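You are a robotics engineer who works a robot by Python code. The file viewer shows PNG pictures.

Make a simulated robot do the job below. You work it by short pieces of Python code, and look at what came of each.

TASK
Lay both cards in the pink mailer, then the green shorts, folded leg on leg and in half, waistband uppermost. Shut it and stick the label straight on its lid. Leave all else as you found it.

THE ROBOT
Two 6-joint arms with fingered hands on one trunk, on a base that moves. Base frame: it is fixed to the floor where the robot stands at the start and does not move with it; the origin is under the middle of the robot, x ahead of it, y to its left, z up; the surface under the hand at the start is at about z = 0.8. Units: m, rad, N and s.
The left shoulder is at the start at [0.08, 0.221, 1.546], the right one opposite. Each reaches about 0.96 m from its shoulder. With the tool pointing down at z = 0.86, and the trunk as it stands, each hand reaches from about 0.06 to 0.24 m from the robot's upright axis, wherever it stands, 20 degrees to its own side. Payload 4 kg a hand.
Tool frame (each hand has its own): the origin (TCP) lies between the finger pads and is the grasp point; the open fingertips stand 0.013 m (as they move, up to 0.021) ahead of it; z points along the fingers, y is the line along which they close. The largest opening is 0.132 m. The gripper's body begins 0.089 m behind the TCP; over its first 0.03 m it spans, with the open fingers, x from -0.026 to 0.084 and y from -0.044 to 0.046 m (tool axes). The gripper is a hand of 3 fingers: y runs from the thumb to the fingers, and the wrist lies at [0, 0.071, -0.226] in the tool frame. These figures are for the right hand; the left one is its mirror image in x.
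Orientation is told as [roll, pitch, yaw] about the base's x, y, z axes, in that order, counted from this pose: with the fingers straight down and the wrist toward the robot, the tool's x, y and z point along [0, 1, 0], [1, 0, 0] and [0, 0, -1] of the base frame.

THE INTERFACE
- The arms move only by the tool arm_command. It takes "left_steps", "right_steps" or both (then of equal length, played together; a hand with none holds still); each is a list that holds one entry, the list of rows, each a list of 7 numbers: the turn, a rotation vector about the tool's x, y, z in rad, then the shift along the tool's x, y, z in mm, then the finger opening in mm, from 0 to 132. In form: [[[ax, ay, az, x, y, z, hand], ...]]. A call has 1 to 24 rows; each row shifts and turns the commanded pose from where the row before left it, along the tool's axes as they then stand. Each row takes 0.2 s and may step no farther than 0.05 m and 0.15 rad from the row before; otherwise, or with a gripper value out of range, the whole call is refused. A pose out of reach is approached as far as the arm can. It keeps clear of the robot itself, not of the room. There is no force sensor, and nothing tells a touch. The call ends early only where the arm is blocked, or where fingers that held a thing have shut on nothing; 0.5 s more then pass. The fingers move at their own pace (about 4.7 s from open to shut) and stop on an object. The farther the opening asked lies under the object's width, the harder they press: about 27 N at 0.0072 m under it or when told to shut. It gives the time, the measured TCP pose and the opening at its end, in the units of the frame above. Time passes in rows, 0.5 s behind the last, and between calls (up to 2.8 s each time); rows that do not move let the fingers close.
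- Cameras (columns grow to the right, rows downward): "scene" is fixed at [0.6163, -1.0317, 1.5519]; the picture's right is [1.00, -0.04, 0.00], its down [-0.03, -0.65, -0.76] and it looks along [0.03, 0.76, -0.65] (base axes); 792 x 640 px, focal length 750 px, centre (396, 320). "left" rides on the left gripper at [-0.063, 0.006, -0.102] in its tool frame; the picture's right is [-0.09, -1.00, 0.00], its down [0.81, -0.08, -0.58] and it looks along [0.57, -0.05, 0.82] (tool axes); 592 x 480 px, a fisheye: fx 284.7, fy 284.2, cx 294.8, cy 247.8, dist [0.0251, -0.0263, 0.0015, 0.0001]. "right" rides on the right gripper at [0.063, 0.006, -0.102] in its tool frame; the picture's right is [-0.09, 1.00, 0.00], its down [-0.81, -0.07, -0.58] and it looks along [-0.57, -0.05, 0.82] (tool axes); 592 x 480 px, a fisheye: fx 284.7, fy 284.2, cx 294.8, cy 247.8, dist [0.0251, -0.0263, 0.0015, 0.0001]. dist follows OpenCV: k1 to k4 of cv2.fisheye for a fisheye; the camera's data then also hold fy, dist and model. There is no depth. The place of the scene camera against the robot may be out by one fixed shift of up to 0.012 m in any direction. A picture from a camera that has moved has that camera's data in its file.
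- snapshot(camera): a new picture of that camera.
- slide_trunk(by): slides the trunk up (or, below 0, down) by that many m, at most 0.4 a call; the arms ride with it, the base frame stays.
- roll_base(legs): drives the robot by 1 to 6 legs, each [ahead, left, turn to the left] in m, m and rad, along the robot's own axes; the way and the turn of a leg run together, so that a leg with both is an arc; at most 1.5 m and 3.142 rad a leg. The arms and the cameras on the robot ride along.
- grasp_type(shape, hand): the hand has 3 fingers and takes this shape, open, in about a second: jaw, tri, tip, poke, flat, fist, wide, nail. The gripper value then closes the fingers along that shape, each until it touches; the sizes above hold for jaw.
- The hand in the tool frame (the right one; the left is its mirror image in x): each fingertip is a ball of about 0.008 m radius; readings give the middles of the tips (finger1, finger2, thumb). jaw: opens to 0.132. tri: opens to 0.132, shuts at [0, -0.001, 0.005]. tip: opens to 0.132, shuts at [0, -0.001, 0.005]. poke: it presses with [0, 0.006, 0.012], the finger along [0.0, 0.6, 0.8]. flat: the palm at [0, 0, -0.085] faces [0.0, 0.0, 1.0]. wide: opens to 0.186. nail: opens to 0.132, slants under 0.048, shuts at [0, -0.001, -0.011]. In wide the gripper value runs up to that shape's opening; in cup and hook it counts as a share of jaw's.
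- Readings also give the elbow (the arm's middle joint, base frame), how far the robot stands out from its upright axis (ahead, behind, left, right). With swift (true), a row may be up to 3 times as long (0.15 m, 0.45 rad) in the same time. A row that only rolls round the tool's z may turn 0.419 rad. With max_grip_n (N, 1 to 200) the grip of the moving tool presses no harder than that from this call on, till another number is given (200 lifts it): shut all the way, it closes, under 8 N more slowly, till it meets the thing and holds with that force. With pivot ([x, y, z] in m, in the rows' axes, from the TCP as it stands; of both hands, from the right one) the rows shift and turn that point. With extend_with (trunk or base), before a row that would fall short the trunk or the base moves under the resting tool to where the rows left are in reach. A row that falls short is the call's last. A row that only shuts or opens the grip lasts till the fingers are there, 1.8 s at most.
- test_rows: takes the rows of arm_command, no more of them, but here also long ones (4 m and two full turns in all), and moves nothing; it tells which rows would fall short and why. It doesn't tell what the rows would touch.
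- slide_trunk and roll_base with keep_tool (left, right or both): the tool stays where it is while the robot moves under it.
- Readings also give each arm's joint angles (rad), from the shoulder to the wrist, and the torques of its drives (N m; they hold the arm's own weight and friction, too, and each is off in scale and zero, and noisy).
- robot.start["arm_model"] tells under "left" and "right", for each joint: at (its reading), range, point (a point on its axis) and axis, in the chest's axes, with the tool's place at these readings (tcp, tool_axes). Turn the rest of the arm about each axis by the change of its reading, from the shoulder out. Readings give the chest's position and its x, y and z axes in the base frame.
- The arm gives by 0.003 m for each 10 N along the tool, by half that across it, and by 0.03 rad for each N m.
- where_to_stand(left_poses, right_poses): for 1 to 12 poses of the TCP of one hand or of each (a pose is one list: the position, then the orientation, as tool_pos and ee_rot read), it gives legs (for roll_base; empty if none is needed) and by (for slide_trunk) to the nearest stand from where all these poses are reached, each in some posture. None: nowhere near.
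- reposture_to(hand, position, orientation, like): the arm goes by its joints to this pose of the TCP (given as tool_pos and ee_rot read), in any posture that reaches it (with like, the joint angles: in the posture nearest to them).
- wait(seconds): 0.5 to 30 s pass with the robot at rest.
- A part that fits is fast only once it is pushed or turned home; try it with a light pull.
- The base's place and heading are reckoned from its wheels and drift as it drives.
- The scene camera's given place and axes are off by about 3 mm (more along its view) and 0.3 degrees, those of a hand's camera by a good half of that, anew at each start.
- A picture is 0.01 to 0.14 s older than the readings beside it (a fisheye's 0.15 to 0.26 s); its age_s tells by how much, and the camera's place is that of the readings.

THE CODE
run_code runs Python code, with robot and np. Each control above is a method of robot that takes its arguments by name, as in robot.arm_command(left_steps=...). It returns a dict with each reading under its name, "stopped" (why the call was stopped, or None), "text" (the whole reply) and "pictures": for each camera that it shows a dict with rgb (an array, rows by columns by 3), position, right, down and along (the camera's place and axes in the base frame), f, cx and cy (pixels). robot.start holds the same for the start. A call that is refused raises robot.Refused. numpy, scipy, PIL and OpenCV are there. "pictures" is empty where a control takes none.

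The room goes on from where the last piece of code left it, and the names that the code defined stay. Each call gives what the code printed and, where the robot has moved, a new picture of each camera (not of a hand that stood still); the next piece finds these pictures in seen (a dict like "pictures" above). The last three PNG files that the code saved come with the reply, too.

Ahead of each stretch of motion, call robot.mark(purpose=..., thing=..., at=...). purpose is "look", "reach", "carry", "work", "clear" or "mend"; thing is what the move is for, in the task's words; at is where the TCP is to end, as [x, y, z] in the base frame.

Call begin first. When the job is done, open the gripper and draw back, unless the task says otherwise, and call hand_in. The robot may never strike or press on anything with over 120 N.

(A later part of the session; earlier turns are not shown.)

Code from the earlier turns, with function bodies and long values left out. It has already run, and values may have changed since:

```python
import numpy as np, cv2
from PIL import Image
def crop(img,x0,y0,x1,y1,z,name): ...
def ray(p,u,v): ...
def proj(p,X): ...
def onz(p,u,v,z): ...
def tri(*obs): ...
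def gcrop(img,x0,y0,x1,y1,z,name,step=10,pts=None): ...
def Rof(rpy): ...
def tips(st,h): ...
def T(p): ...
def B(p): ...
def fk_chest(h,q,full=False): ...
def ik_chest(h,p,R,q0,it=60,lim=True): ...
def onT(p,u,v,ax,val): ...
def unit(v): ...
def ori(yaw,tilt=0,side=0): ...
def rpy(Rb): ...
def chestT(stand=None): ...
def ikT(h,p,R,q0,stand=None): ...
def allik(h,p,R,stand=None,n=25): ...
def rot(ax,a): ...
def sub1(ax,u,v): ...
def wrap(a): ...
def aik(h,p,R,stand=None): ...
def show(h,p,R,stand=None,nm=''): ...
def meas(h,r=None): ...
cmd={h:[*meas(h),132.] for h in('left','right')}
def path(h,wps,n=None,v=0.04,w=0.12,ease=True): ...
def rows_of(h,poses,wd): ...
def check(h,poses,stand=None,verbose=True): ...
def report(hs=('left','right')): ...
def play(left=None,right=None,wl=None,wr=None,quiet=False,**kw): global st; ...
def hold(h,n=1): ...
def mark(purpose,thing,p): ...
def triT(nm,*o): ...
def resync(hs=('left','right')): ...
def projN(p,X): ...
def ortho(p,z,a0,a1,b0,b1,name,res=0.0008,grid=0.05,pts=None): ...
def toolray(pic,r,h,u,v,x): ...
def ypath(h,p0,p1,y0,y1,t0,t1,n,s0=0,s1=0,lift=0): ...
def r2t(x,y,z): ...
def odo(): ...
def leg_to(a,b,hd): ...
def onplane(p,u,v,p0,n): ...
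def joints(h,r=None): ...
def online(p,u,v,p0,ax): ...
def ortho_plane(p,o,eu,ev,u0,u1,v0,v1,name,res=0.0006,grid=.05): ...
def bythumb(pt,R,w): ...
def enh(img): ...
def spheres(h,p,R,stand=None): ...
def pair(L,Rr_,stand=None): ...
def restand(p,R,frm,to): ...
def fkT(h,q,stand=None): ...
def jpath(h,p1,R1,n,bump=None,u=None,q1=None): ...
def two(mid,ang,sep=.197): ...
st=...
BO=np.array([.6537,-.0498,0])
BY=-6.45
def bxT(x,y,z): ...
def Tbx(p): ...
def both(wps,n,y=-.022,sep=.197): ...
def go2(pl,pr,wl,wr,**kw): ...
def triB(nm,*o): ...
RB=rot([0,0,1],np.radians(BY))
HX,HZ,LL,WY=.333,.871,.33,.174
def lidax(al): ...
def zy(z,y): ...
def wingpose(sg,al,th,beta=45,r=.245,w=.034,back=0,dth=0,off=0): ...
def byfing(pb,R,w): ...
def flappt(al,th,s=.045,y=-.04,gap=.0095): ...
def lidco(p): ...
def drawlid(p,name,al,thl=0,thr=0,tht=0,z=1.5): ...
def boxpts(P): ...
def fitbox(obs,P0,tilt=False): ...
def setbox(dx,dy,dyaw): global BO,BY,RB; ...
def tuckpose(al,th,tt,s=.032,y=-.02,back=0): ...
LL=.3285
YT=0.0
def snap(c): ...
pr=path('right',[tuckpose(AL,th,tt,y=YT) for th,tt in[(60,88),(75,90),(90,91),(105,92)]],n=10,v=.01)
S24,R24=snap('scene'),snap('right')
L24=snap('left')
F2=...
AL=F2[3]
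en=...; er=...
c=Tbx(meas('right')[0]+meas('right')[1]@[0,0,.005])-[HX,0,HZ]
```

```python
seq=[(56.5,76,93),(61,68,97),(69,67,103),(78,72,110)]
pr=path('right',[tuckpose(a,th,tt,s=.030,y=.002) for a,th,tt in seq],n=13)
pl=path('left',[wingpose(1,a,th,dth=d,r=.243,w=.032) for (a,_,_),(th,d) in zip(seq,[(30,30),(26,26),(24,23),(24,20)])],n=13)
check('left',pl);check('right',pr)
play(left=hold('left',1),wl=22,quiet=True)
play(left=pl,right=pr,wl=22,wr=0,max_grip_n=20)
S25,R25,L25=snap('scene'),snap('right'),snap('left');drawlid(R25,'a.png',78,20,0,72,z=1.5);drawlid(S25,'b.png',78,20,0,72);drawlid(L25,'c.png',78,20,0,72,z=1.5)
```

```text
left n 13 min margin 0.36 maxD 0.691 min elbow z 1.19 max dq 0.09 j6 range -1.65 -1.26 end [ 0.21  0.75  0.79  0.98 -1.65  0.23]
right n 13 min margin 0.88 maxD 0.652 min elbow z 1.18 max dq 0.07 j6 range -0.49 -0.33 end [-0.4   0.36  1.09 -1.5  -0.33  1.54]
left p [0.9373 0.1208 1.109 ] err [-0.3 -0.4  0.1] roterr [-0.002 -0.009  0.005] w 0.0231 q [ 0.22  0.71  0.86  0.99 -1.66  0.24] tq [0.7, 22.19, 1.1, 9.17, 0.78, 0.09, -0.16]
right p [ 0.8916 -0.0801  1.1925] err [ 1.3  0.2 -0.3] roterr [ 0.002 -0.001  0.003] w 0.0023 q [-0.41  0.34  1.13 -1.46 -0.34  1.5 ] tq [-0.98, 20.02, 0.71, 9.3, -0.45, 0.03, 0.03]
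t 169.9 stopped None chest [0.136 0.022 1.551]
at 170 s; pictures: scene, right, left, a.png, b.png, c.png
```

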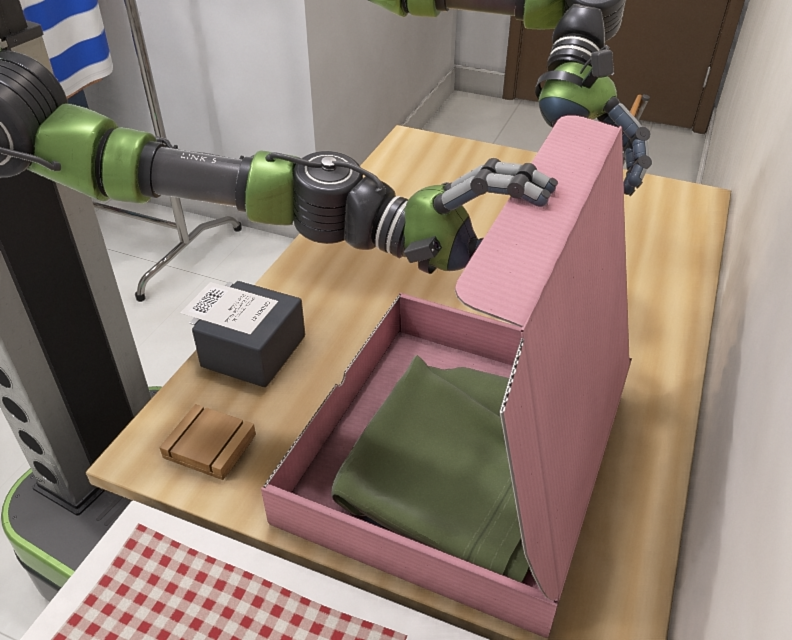

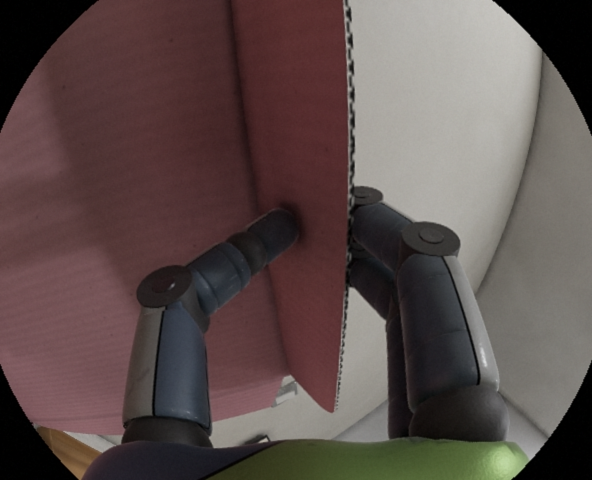

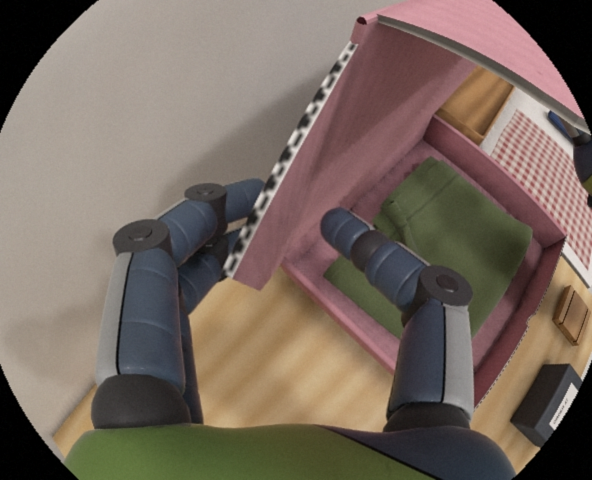

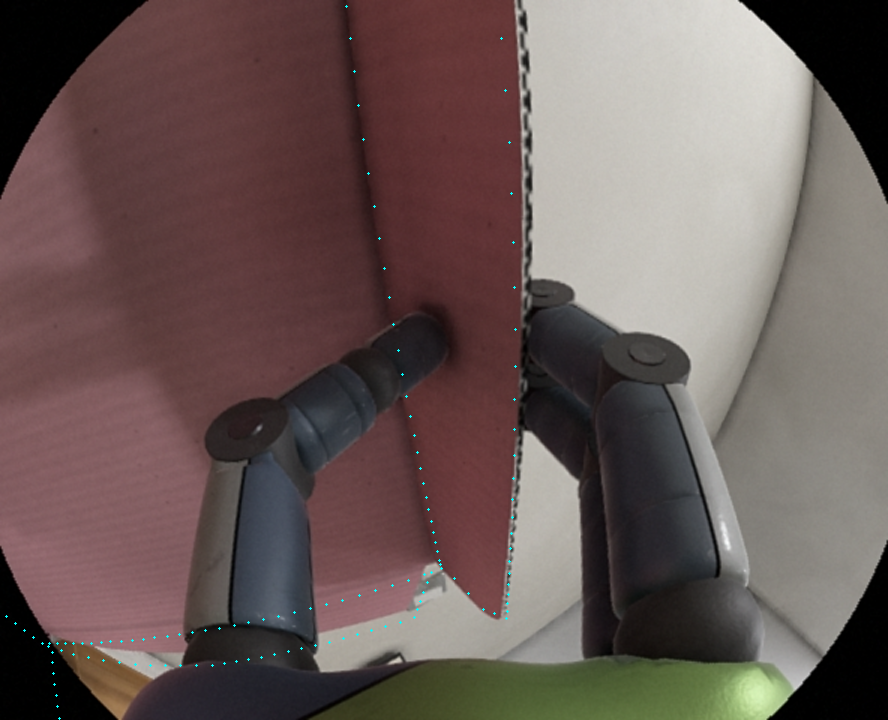

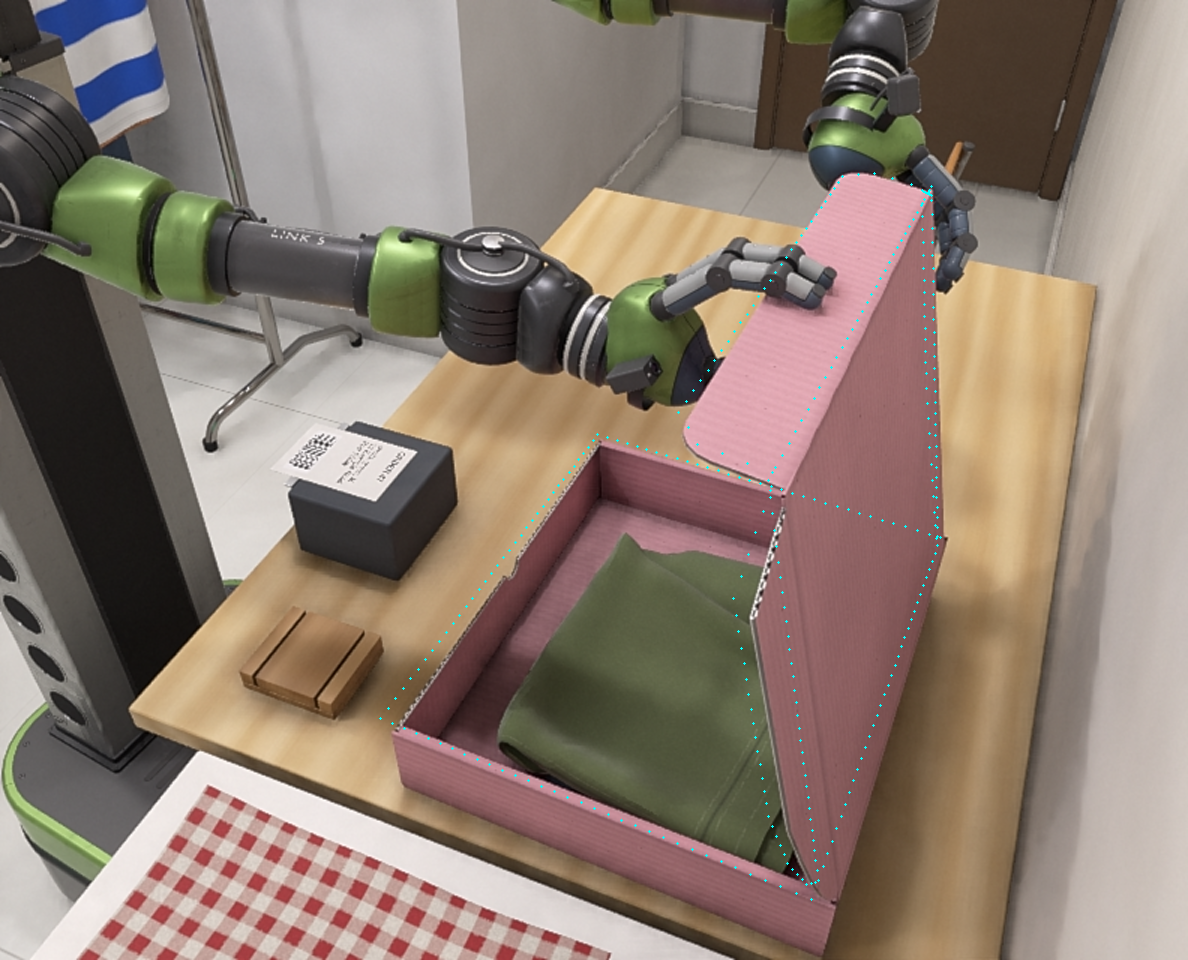

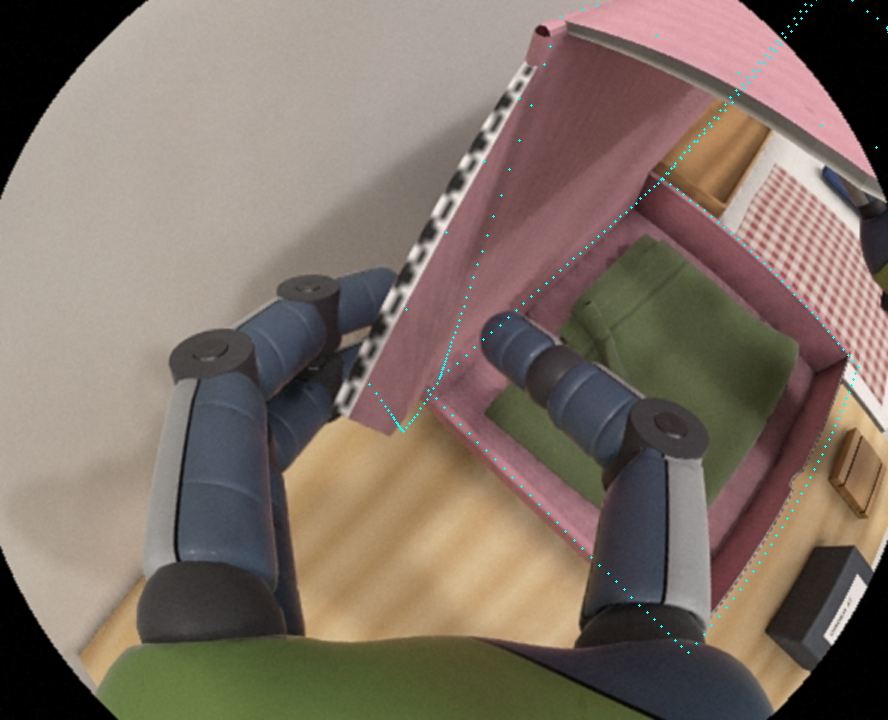

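```python
F3=fitbox([(S25,'FR',263,487.5),(S25,'FL',400,294),(S25,'BR',557,602),(S25,'BL',631,358),(S25,'WR',502,413),(S25,'CR',522,331),(S25,'CL',621,127),(S25,'FRb',268,523),(L25,'CL',362,21),(L25,'WL',228,274),(L25,'HR',435,115),(L25,'BL',282,263),(L25,'FR',566,237),(R25,'CR',293,375),(R25,'TR',333,408),(S25,'TR',459,283)],[0,0,0,78,10,0,70],True)
setbox(F3[0],F3[1]+.001,F3[2]);AL=F3[3];print(BO,BY)
def flapstate():
    p,R=meas('right');c=Tbx(p+R@[0,0,.005])-[HX,0,HZ];er,en=lidax(AL);return np.hypot(c@er-LL,c@en),np.degrees(np.arctan2(c@en,c@er-LL)),c[1]
print(flapstate())
yt=flapstate()[2]
def keepyaw(P):  # keep the hand's present heading, so the pinch does not twist the box
    x=cmd['right'][1][:,0];z=P[1][:,2];z=unit(z-x*(x@z));return P[0],np.array([x,np.cross(z,x),z]).T
pr=path('right',[keepyaw(tuckpose(AL+d,th,tt,s=.030,y=yt)) for d,th,tt in[(1,85,113),(2,100,115),(2,115,115)]],n=9,v=.01)
check('right',pr);play(right=pr,wr=0,max_grip_n=22)
S26,R26=snap('scene'),snap('right');drawlid(R26,'a.png',AL+2,8,0,110,z=1.5);drawlid(S26,'b.png',AL+2,8,0,110)
```

```text
fit dx,dy,dyaw,al,thl,thr,tht [ 0.01   -0.0063  1.4608 76.7568 15.6129 -0.672  71.7244 -0.0807] res mm [2.  1.5 1.8 0.4 5.3 5.2 2.6 0.7 3.1 4.3 5.3 6.4 4.1 5.3 2.8 2.7]
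[ 0.6695 -0.0752  0.    ] -1.744037166890668
(np.float64(0.031695759638607074), np.float64(68.81688361374616), np.float64(0.0017823278575822602))
right n 9 min margin 0.67 maxD 0.692 min elbow z 1.21 max dq 0.16 j6 range -0.4 -0.33 end [-0.39  0.48  0.78 -2.19 -0.4   2.25]
right p [ 0.9105 -0.0806  1.1804] err [0.3 0.2 7.9] roterr [-0.016 -0.003  0.009] w 0.0023 q [-0.39  0.48  0.81 -2.19 -0.39  2.25] tq [-0.49, 16.4, 0.91, 2.15, 0.22, 0.75, 0.0]
t 172.0 stopped None chest [0.133 0.023 1.551]
at 172 s; pictures: scene, right, a.png, b.png
```

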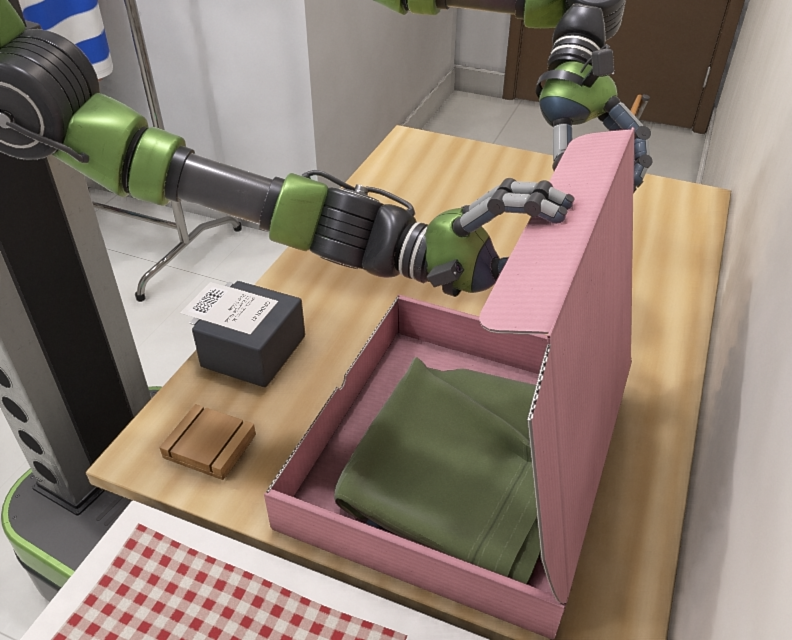

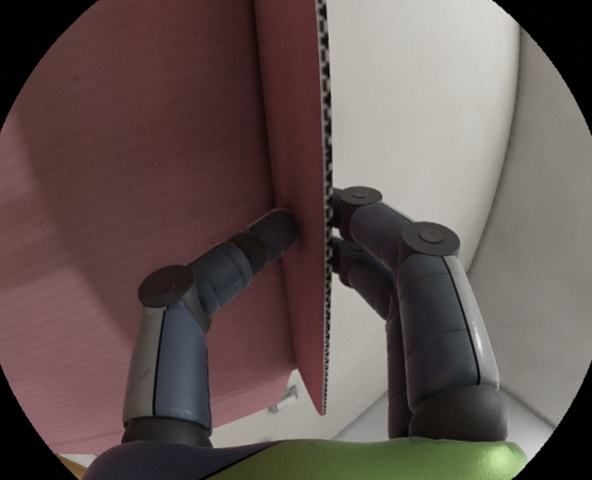

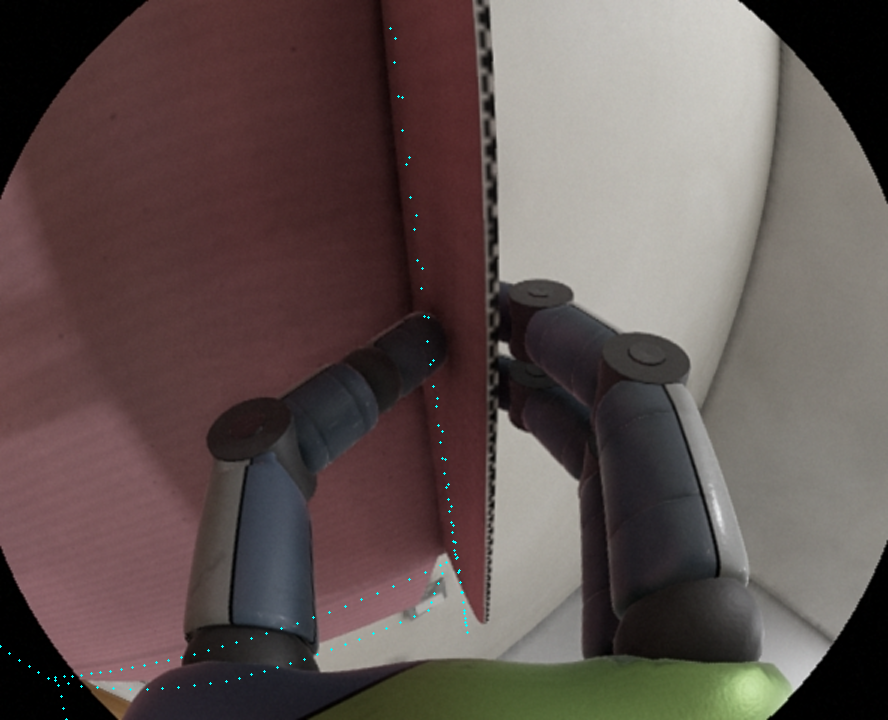

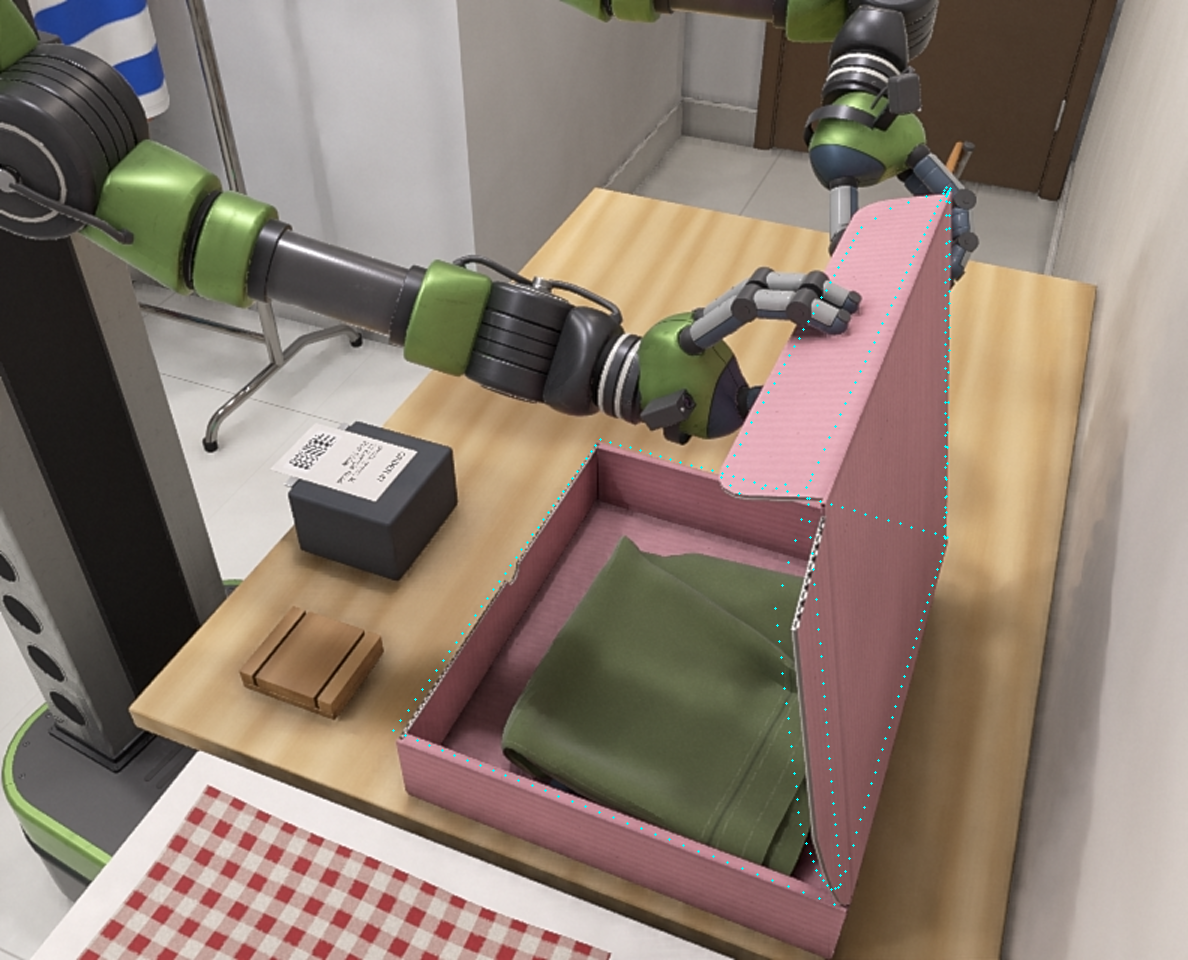

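```python
F4=fitbox([(S26,'FR',266.5,492),(S26,'FL',398,297),(S26,'BR',565,604),(S26,'WR',530,419),(S26,'CR',549,336),(S26,'CL',634,129),(S26,'FRb',271,529),(R26,'CR',296,369),(R26,'TR',323,412),(S26,'TR',481,318)],[0,0,0,79,10,0,90])
setbox(F4[0],F4[1]+.001,F4[2]);AL=F4[3];print(BO,BY,flapstate())
yt=flapstate()[2];er,en=lidax(AL)
def over(P,d): return P[0]-RB@er*d,P[1]
pr=path('right',[over(keepyaw(tuckpose(AL,th,tt,s=.031,y=yt)),d) for th,tt,d in[(105,116,.009),(117,117,.010),(128,117,.011)]],n=8,v=.01)
pl=path('left',[wingpose(1,AL,12,dth=28,r=.243,w=.034,off=.004)],n=4)
check('right',pr);check('left',pl);play(left=pl,right=pr,wl=26,wr=0,max_grip_n=24)
S27,R27=snap('scene'),snap('right');drawlid(R27,'a.png',AL,8,0,125,z=1.5);drawlid(S27,'b.png',AL,8,0,125);print(flapstate())
```

```text
fit dx,dy,dyaw,al,thl,thr,tht [ 0.0057 -0.0078  0.7616 78.8503 10.     -1.7669 98.7192] res mm [3.7 2.6 4.8 2.2 3.3 2.  1.9 1.9 3.  4.5]
[ 0.675  -0.0822  0.    ] -0.9824758557617226 (np.float64(0.03171787970677209), np.float64(96.99758131905106), np.float64(0.005489710445250316))
right n 8 min margin 0.25 maxD 0.720 min elbow z 1.24 max dq 0.08 j6 range -0.62 -0.41 end [-0.38  0.71  0.29 -2.58 -0.62  2.68]
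left n 4 min margin 0.36 maxD 0.713 min elbow z 1.31 max dq 0.10 j6 range -1.65 -1.61 end [ 0.22  0.9   0.52  0.96 -1.61  0.13]
left p [0.9575 0.1251 1.1118] err [-0.4 -0.5  0.1] roterr [ 0.    -0.004 -0.002] w 0.0273 q [ 0.22  0.87  0.57  0.97 -1.63  0.14] tq [0.15, 24.97, 1.14, 8.48, 0.7, 0.15, -0.23]
right p [ 0.9242 -0.0807  1.1666] err [ 1.7  0.3 10.6] roterr [-0.025 -0.004  0.007] w 0.0005 q [-0.38  0.65  0.41 -2.54 -0.58  2.63] tq [-1.46, 13.39, 0.71, 0.25, 0.32, 1.96, -0.15]
t 175.1 stopped None chest [0.132 0.022 1.551]
(np.float64(0.028748299322044316), np.float64(133.72857584234785), np.float64(0.005617178617093309))
at 175 s; pictures: scene, right, left, a.png, b.png
```

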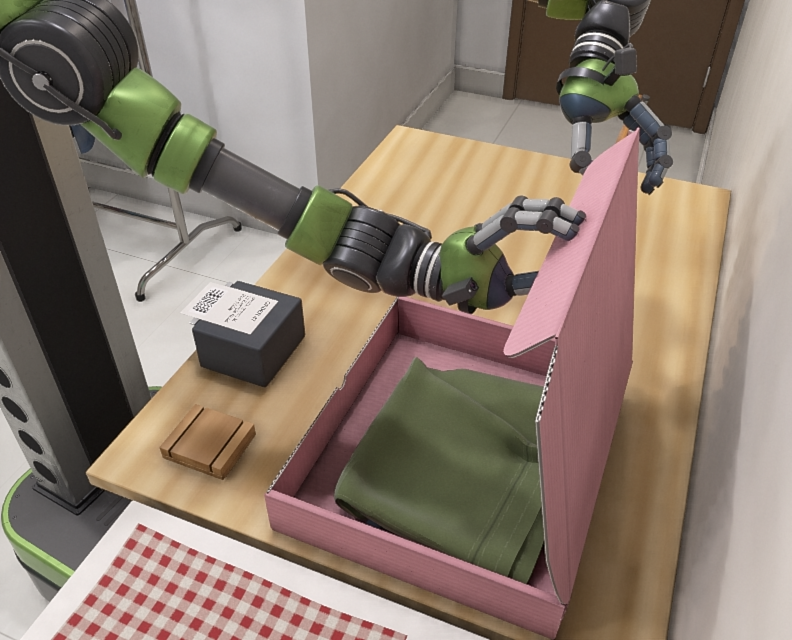

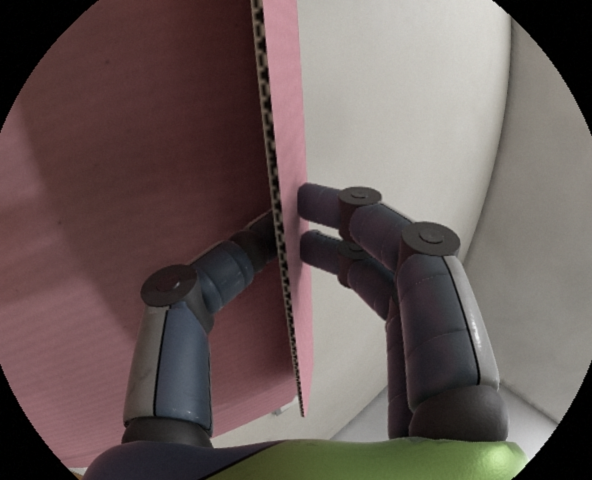

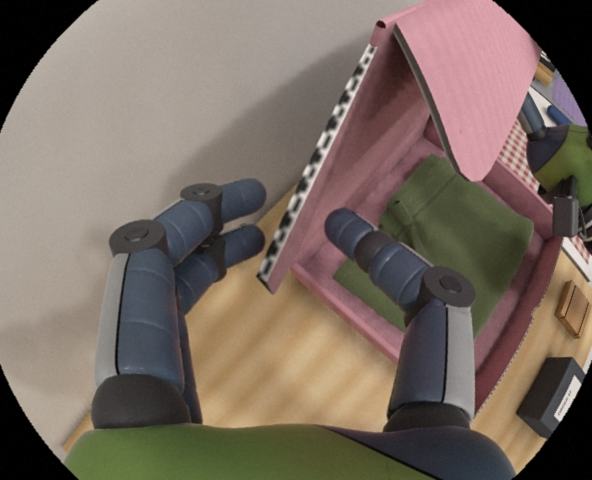

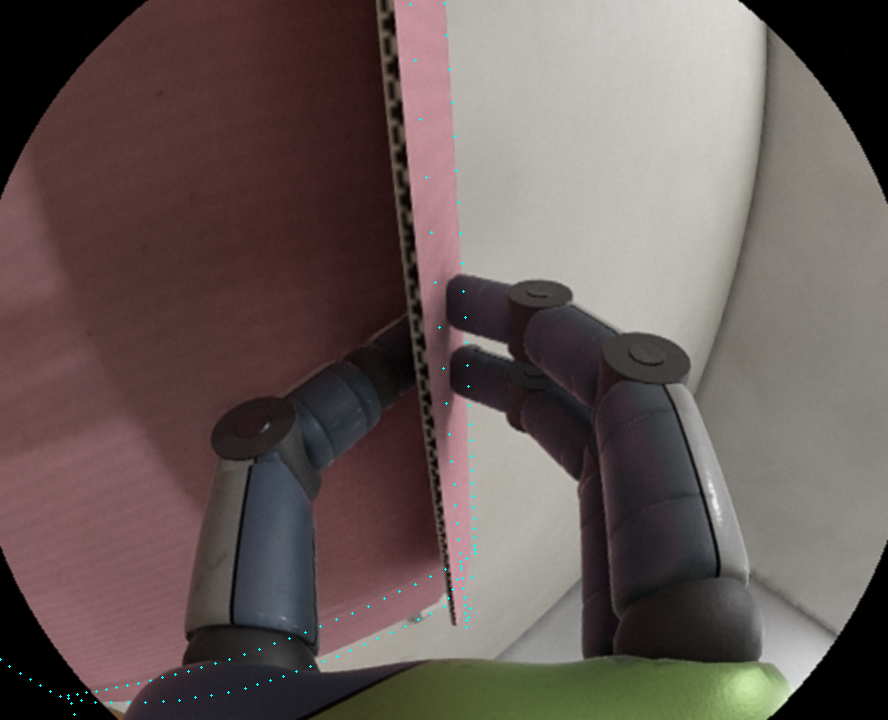

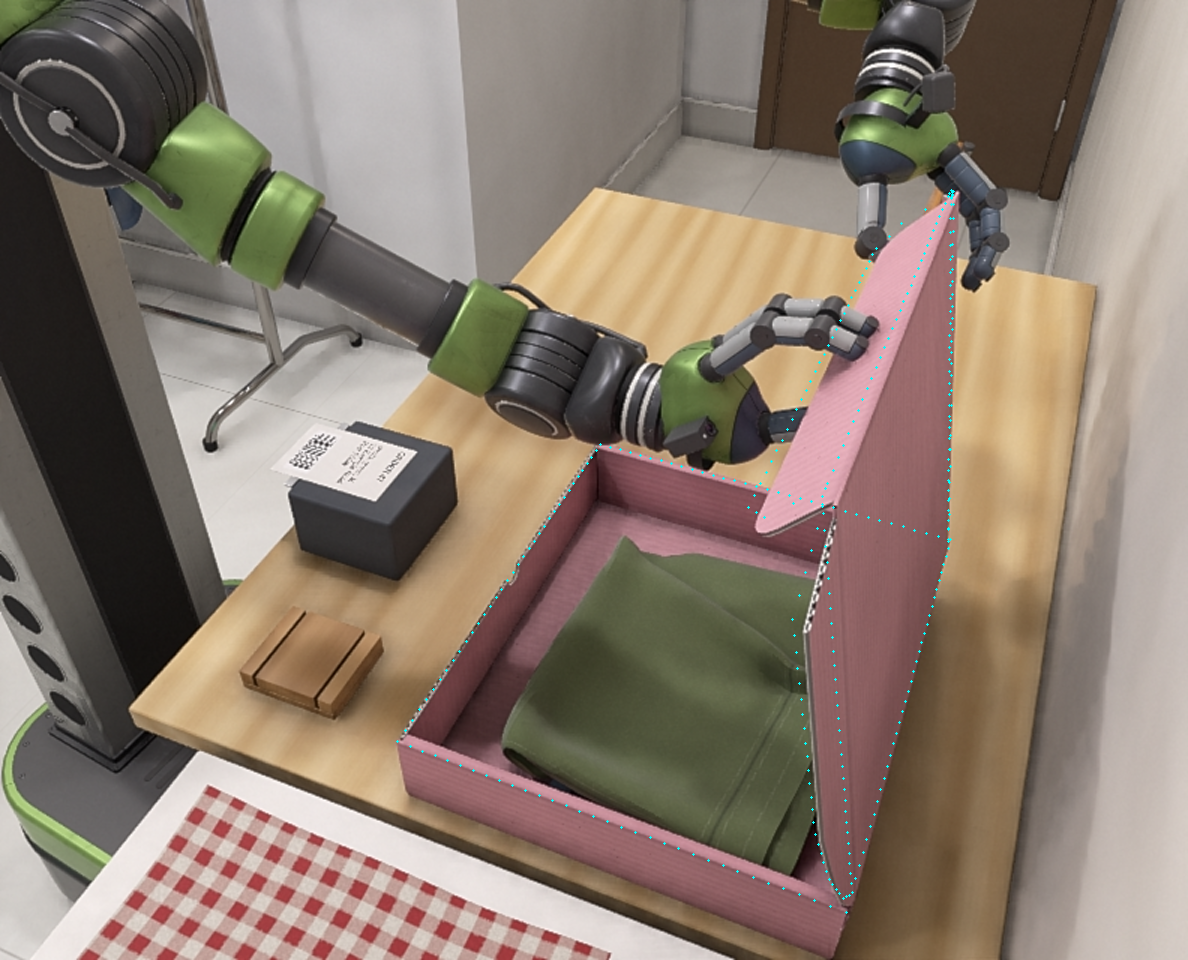

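```python
mark('clear','pink mailer tuck flap',tuckpose(AL,100,100,s=.10,y=yt)[0])
pr=path('right',[over(keepyaw(tuckpose(AL,th,tt,s=.031,y=yt)),d) for th,tt,d in[(118,112,.004),(102,104,0)]],n=6,v=.01)
play(right=pr,wr=0,quiet=True)
play(right=hold('right',1),wr=30,quiet=True)
P=keepyaw(tuckpose(AL,102,100,s=.031,y=yt-.01,back=.06))
pr=path('right',[P],n=6);check('right',pr);play(right=pr,wr=36)
S28,R28,L28=snap('scene'),snap('right'),snap('left');drawlid(R28,'a.png',AL,8,0,100,z=1.5);drawlid(S28,'b.png',AL,8,0,100);drawlid(L28,'c.png',AL,8,0,100)
```

```text
right n 6 min margin 1.07 maxD 0.650 min elbow z 1.19 max dq 0.06 j6 range -0.45 -0.37 end [-0.41  0.21  1.33 -0.83 -0.45  0.89]
right p [ 0.8563 -0.0893  1.1583] err [1.  0.5 0.6] roterr [ 0.002 -0.001  0.004] w 0.0359 q [-0.41  0.2   1.34 -0.82 -0.45  0.89] tq [-1.26, 16.1, 0.65, 6.59, -0.34, 0.68, 0.05]
t 181.4 stopped None chest [0.135 0.023 1.551]
at 181 s; pictures: scene, right, a.png, b.png, c.png
```

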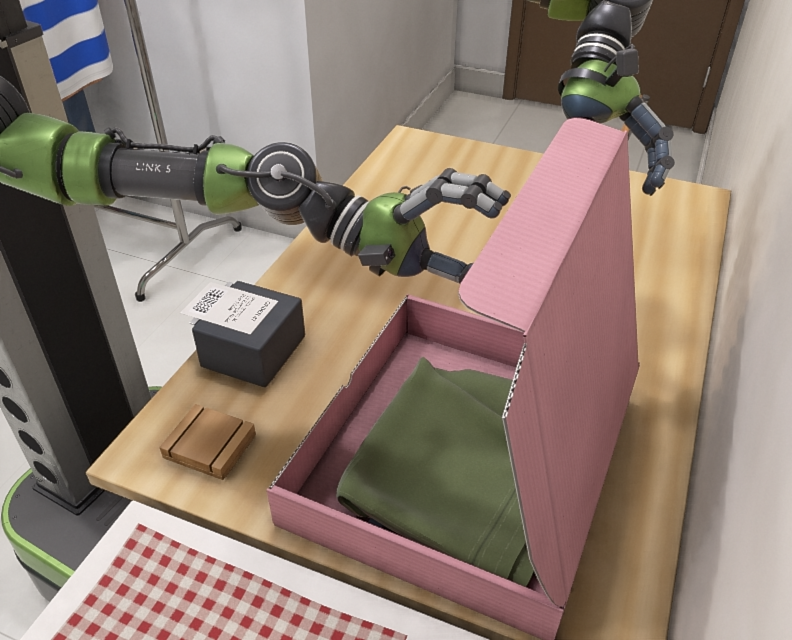

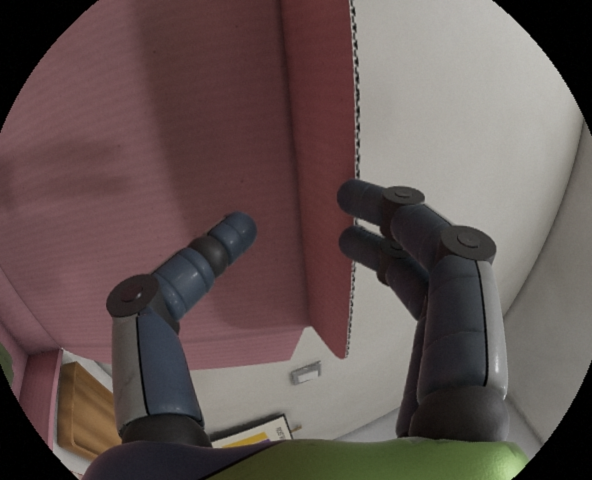

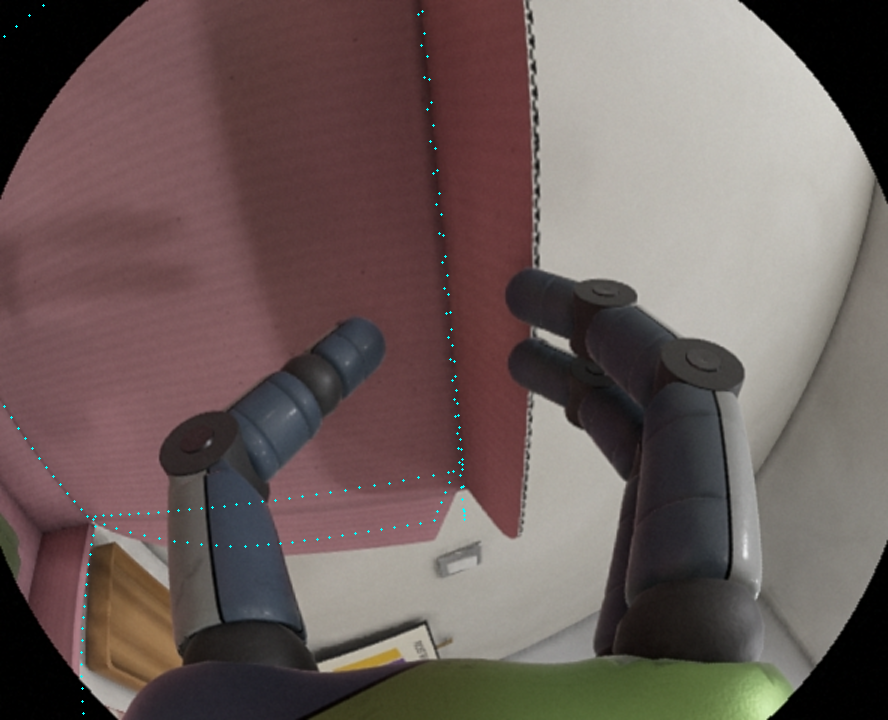

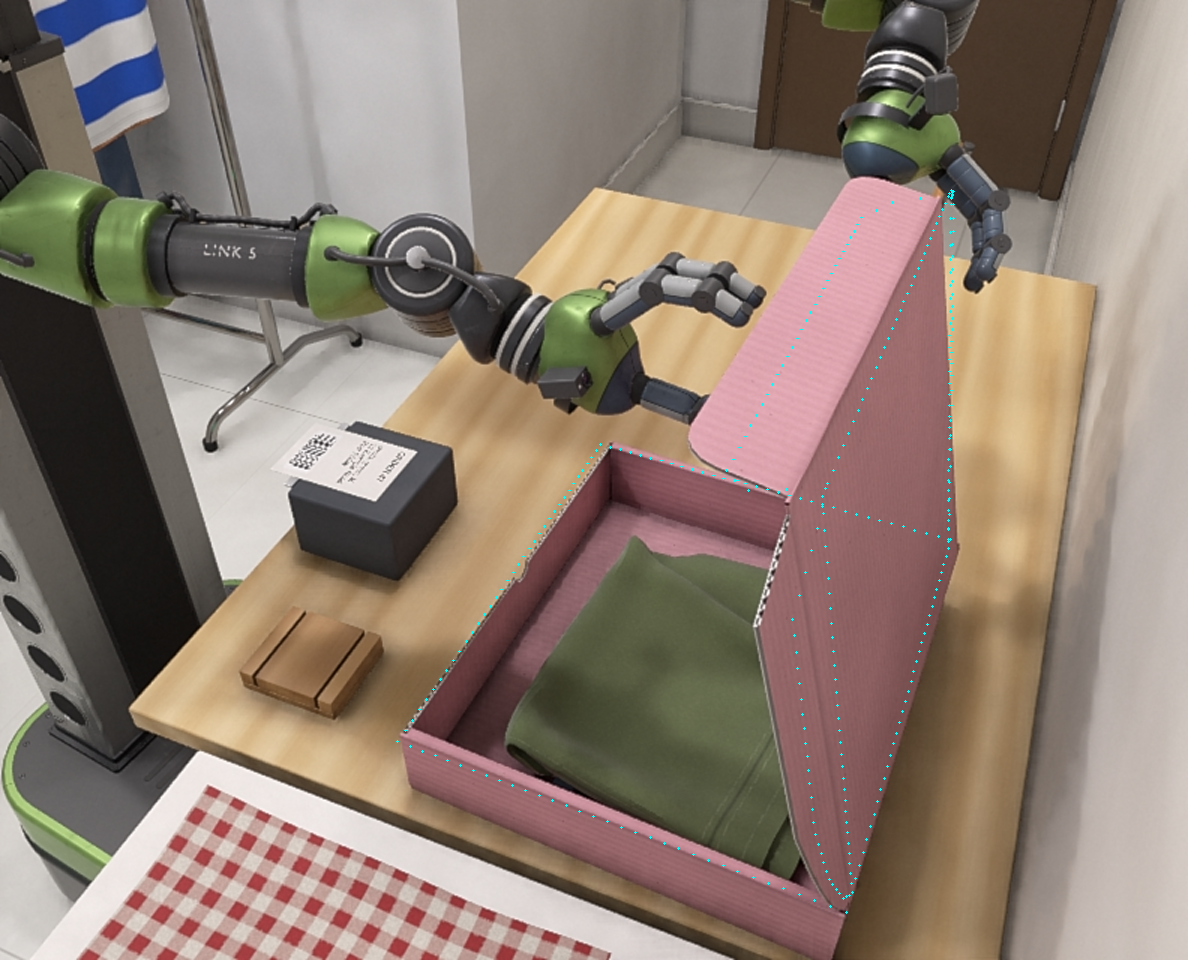

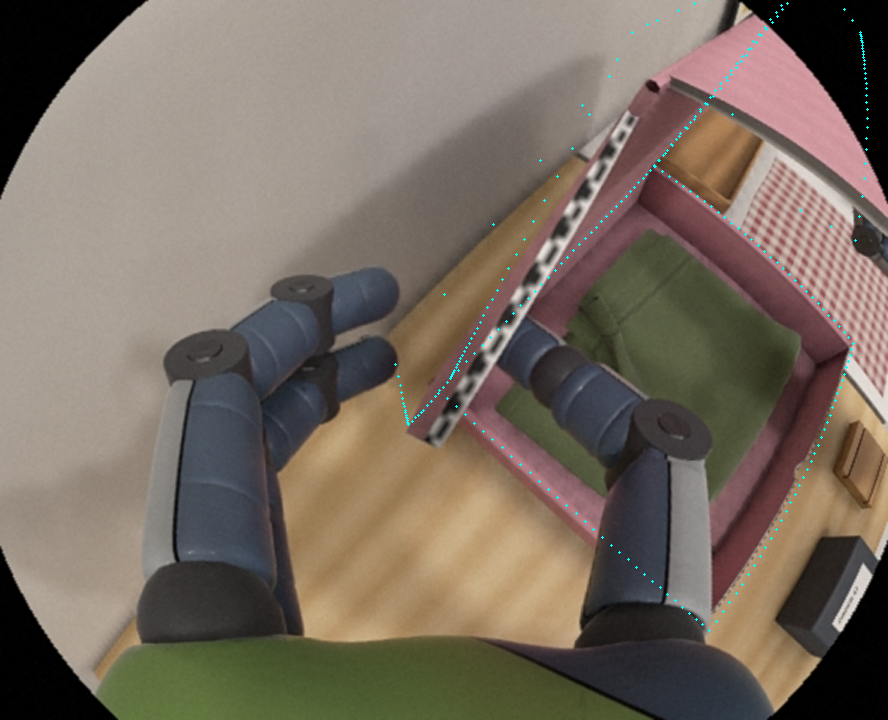

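```python
gcrop(S28['rgb'],440,100,680,440,3,'a.png')
F5=fitbox([(S28,'FR',269,489),(S28,'FL',406,295.5),(S28,'BR',561,607),(S28,'BL',638,364),(S28,'WR',504,416),(S28,'CR',526,333),(S28,'CL',628,131),(S28,'FRb',274,525),(L28,'CL',436,58),(L28,'WL',288,295),(L28,'HR',438,110),(L28,'FR',566,231),(R28,'CR',309,325),(R28,'WR',291,360),(R28,'TR',348,355),(R28,'HR',61,347),(S28,'TR',461,287),(S28,'TL',568,121)],[0,0,0,75,15,0,70])
setbox(F5[0],F5[1]+.001,F5[2]);AL=F5[3];print(BO,BY,AL)
drawlid(L28,'b.png',AL,15,0,70);drawlid(R28,'c.png',AL,15,0,70)
for z in(1.551,1.45,1.40):
    sd=odo()+(z,);print(z)
    show('left',*wingpose(1,AL,15,dth=25,r=.235),sd,'L pinch');show('right',*wingpose(-1,AL,0,dth=28,r=.235),sd,'R pinch');show('right',*wingpose(-1,AL,0,dth=40,r=.235,back=.07),sd,'R standby')
    for al,th,d in[(65,35,37),(62,98,-24),(30,95,-22)]:
        show('right',*wingpose(-1,al,th,dth=d,r=.235),sd,'  %d %d'%(al,th))
```

```text
fit dx,dy,dyaw,al,thl,thr,tht [ 0.0044  0.006  -1.5402 75.9545 13.7596  0.4643 69.6201] res mm [2.1 2.3 3.1 3.1 3.4 3.  3.1 0.8 3.7 6.2 6.  4.6 1.8 1.7 4.3 1.1 3.6 1.5]
[ 0.6796 -0.0752  0.    ] -2.5226848943254065 75.95453621109996
1.551
L pinch l q [ 0.22  0.85  0.57  0.96 -1.61  0.07] m 0.40 D 0.710 elb [0.54 0.26 1.33] wr [0.87 0.29 1.24]
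R pinch r q [ 0.24  1.09  0.21  0.79 -1.81 -0.26] m 0.18 D 0.806 elb [ 0.51 -0.33  1.41] wr [ 0.89 -0.47  1.25]
R standby r q [ 0.31  1.1   0.21  0.88 -1.74 -0.17] m 0.18 D 0.736 elb [ 0.5  -0.36  1.42] wr [ 0.81 -0.5   1.29]
  65 35 r q [ 0.23  0.47  1.01  1.22 -1.29  0.15] m 0.72 D 0.665 elb [ 0.38 -0.28  1.24] wr [ 0.69 -0.4   1.17]
  62 98 r q [ 0.18  0.35  1.12  1.26 -1.19  0.13] m 0.81 D 0.647 elb [ 0.34 -0.26  1.21] wr [ 0.66 -0.36  1.14]
  30 95 r q [ 0.25  0.48  0.21  1.86 -1.36 -1.26] m 0.18 D 0.753 elb [ 0.38 -0.28  1.24] wr [ 0.57 -0.36  0.92]
1.45
L pinch l q [ 0.22  0.8   0.95  1.   -1.8   0.35] m 0.21 D 0.672 elb [0.53 0.26 1.22] wr [0.87 0.29 1.24]
R pinch r q [ 0.23  1.21  0.21  0.81 -1.89 -0.17] m 0.12 D 0.775 elb [ 0.52 -0.33  1.35] wr [ 0.89 -0.47  1.25]
R standby r q [ 0.31  1.04  0.62  0.96 -1.95  0.12] m 0.05 D 0.706 elb [ 0.49 -0.35  1.29] wr [ 0.81 -0.5   1.29]
  65 35 r q [ 0.23  0.46  1.33  1.15 -1.4   0.44] m 0.61 D 0.612 elb [ 0.37 -0.28  1.13] wr [ 0.69 -0.4   1.17]
  62 98 r q [ 0.18  0.33  1.44  1.16 -1.3   0.43] m 0.71 D 0.589 elb [ 0.34 -0.25  1.11] wr [ 0.66 -0.36  1.14]
  30 95 r q [ 0.25  0.21  0.96  1.73 -1.25 -0.78] m 0.76 D 0.671 elb [ 0.29 -0.25  1.09] wr [ 0.57 -0.36  0.92]
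1.4
L pinch l q [ 0.22  0.82  1.05  1.03 -1.87  0.46] m 0.14 D 0.658 elb [0.54 0.26 1.17] wr [0.87 0.29 1.24]
R pinch r q [ 0.23  1.27  0.21  0.83 -1.93 -0.12] m 0.07 D 0.763 elb [ 0.53 -0.34  1.33] wr [ 0.89 -0.47  1.25]
R standby r q [ 0.31  1.05  0.74  1.01 -2.03  0.24] m -0.02 D 0.696 elb [ 0.5  -0.35  1.25] wr [ 0.81 -0.5   1.29]
  65 35 r q [ 0.23  0.48  1.44  1.13 -1.46  0.56] m 0.55 D 0.590 elb [ 0.38 -0.28  1.09] wr [ 0.69 -0.4   1.17]
  62 98 r q [ 0.18  0.36  1.56  1.13 -1.36  0.56] m 0.65 D 0.564 elb [ 0.34 -0.26  1.06] wr [ 0.66 -0.36  1.14]
  30 95 r q [ 0.25  0.14  1.21  1.67 -1.22 -0.59] m 0.78 D 0.632 elb [ 0.27 -0.24  1.03] wr [ 0.57 -0.36  0.92]
at 181 s; pictures: a.png, b.png, c.png
```

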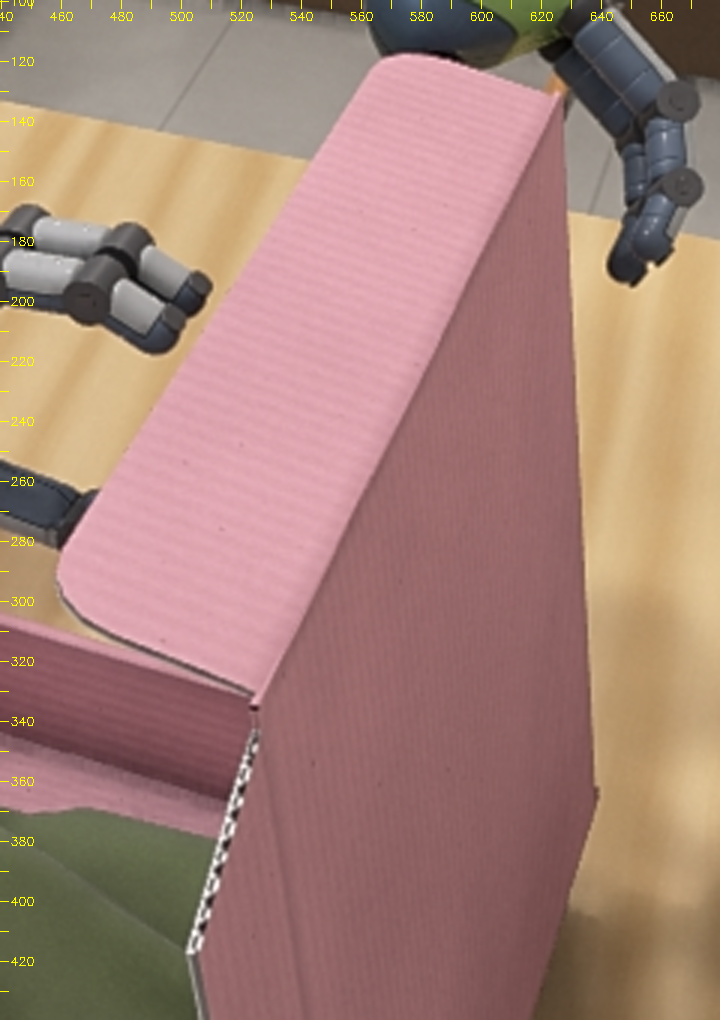

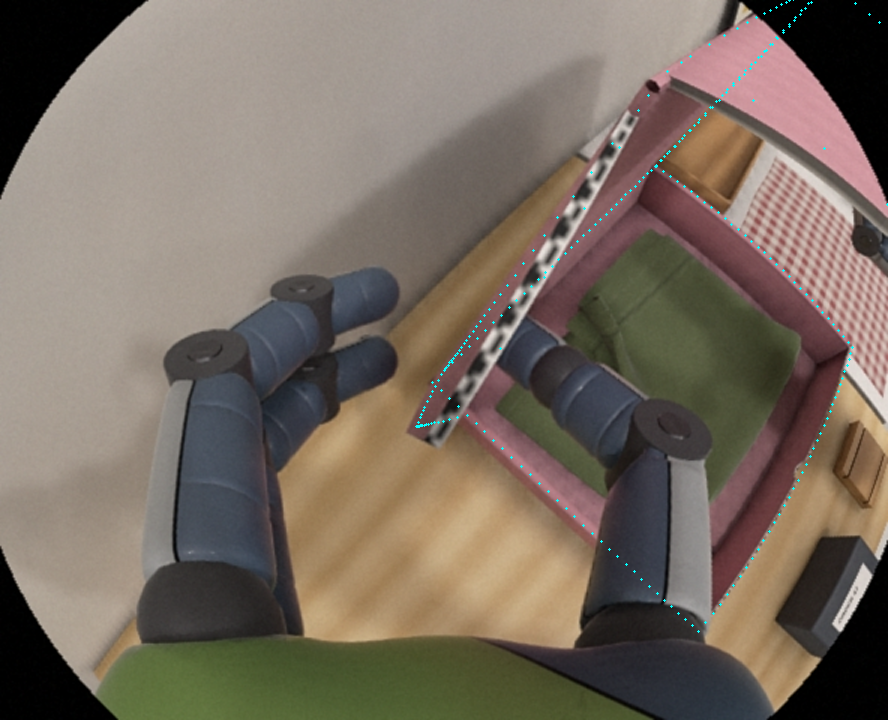

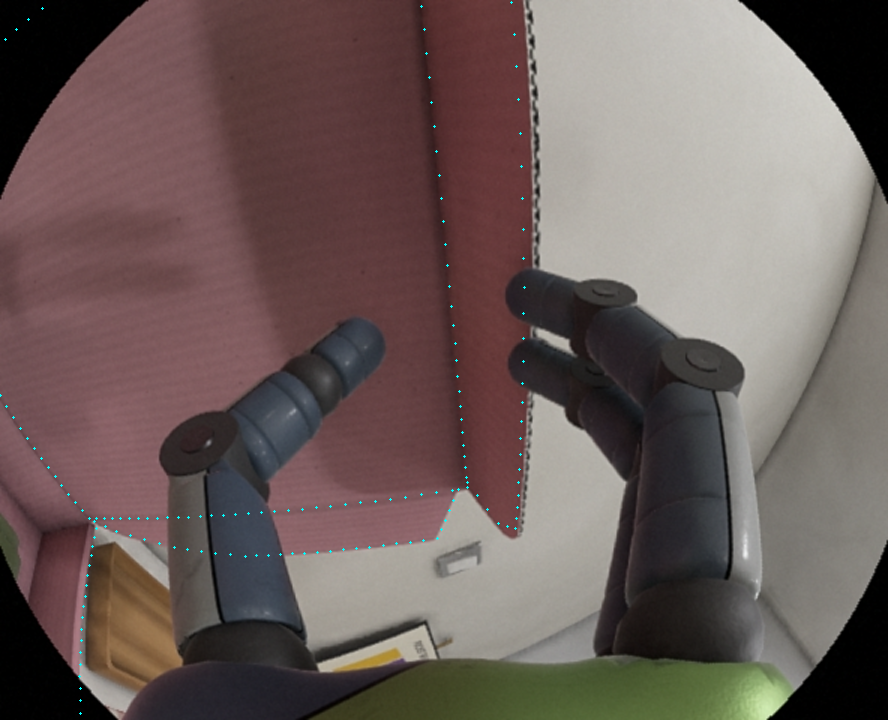

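```python
import inspect
print(st['text'])
ps={c:snap(c) for c in ['scene','left','right']}
for c in ps: Image.fromarray(np.asarray(ps[c]['rgb']).astype(np.uint8)).save(f'/tmp/{c}.png')
```

```text
time: 181.4
left_tool_pos: [0.9225, -0.2915, 1.1108]
left_ee_rot: [-0.916, -0.147, 0.253]
left_width: 0.0265
left_shape: jaw
left_fingertips: [[-0.0119, 0.0205, 0.0044], [0.0122, 0.021, 0.0045], [0.0005, -0.0225, 0.0044]]
left_joint angles: [0.22, 0.874, 0.0, 0.574, 0.967, -1.634, 0.145]
left_joint torques: [0.37, 24.19, 1.18, 9.06, 0.73, 0.08, -0.17]
left_elbow: [0.6061, 0.007, 1.339]
right_tool_pos: [0.7383, -0.4428, 1.1583]
right_ee_rot: [3.131, -1.203, 2.66]
right_width: 0.0359
right_shape: jaw
right_fingertips: [[0.0125, 0.0259, 0.0048], [-0.0118, 0.0262, 0.0049], [-0.0001, -0.0273, 0.004]]
right_joint angles: [-0.414, 0.204, 0.0, 1.342, -0.824, -0.454, 0.89]
right_joint torques: [-1.26, 16.1, 0.65, 6.59, -0.34, 0.68, 0.05]
right_elbow: [0.189, -0.281, 1.191]
right joints allow a turn about the tool's z of: [0.349, -2.094]
trunk travel left (down, up): [-0.803, 0.037]
robot x, y, heading: [0.1266, -0.0338, -0.561]
stands out: [0.85, 0.29, 0.42, 0.31]
chest position: [0.1318, -0.0366, 1.5506]
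chest axes: [[0.848, -0.53, -0.0033], [0.53, 0.848, -0.0008], [0.0032, -0.0011, 1.0]]
at 181 s; pictures: scene.png, left.png, right.png
```

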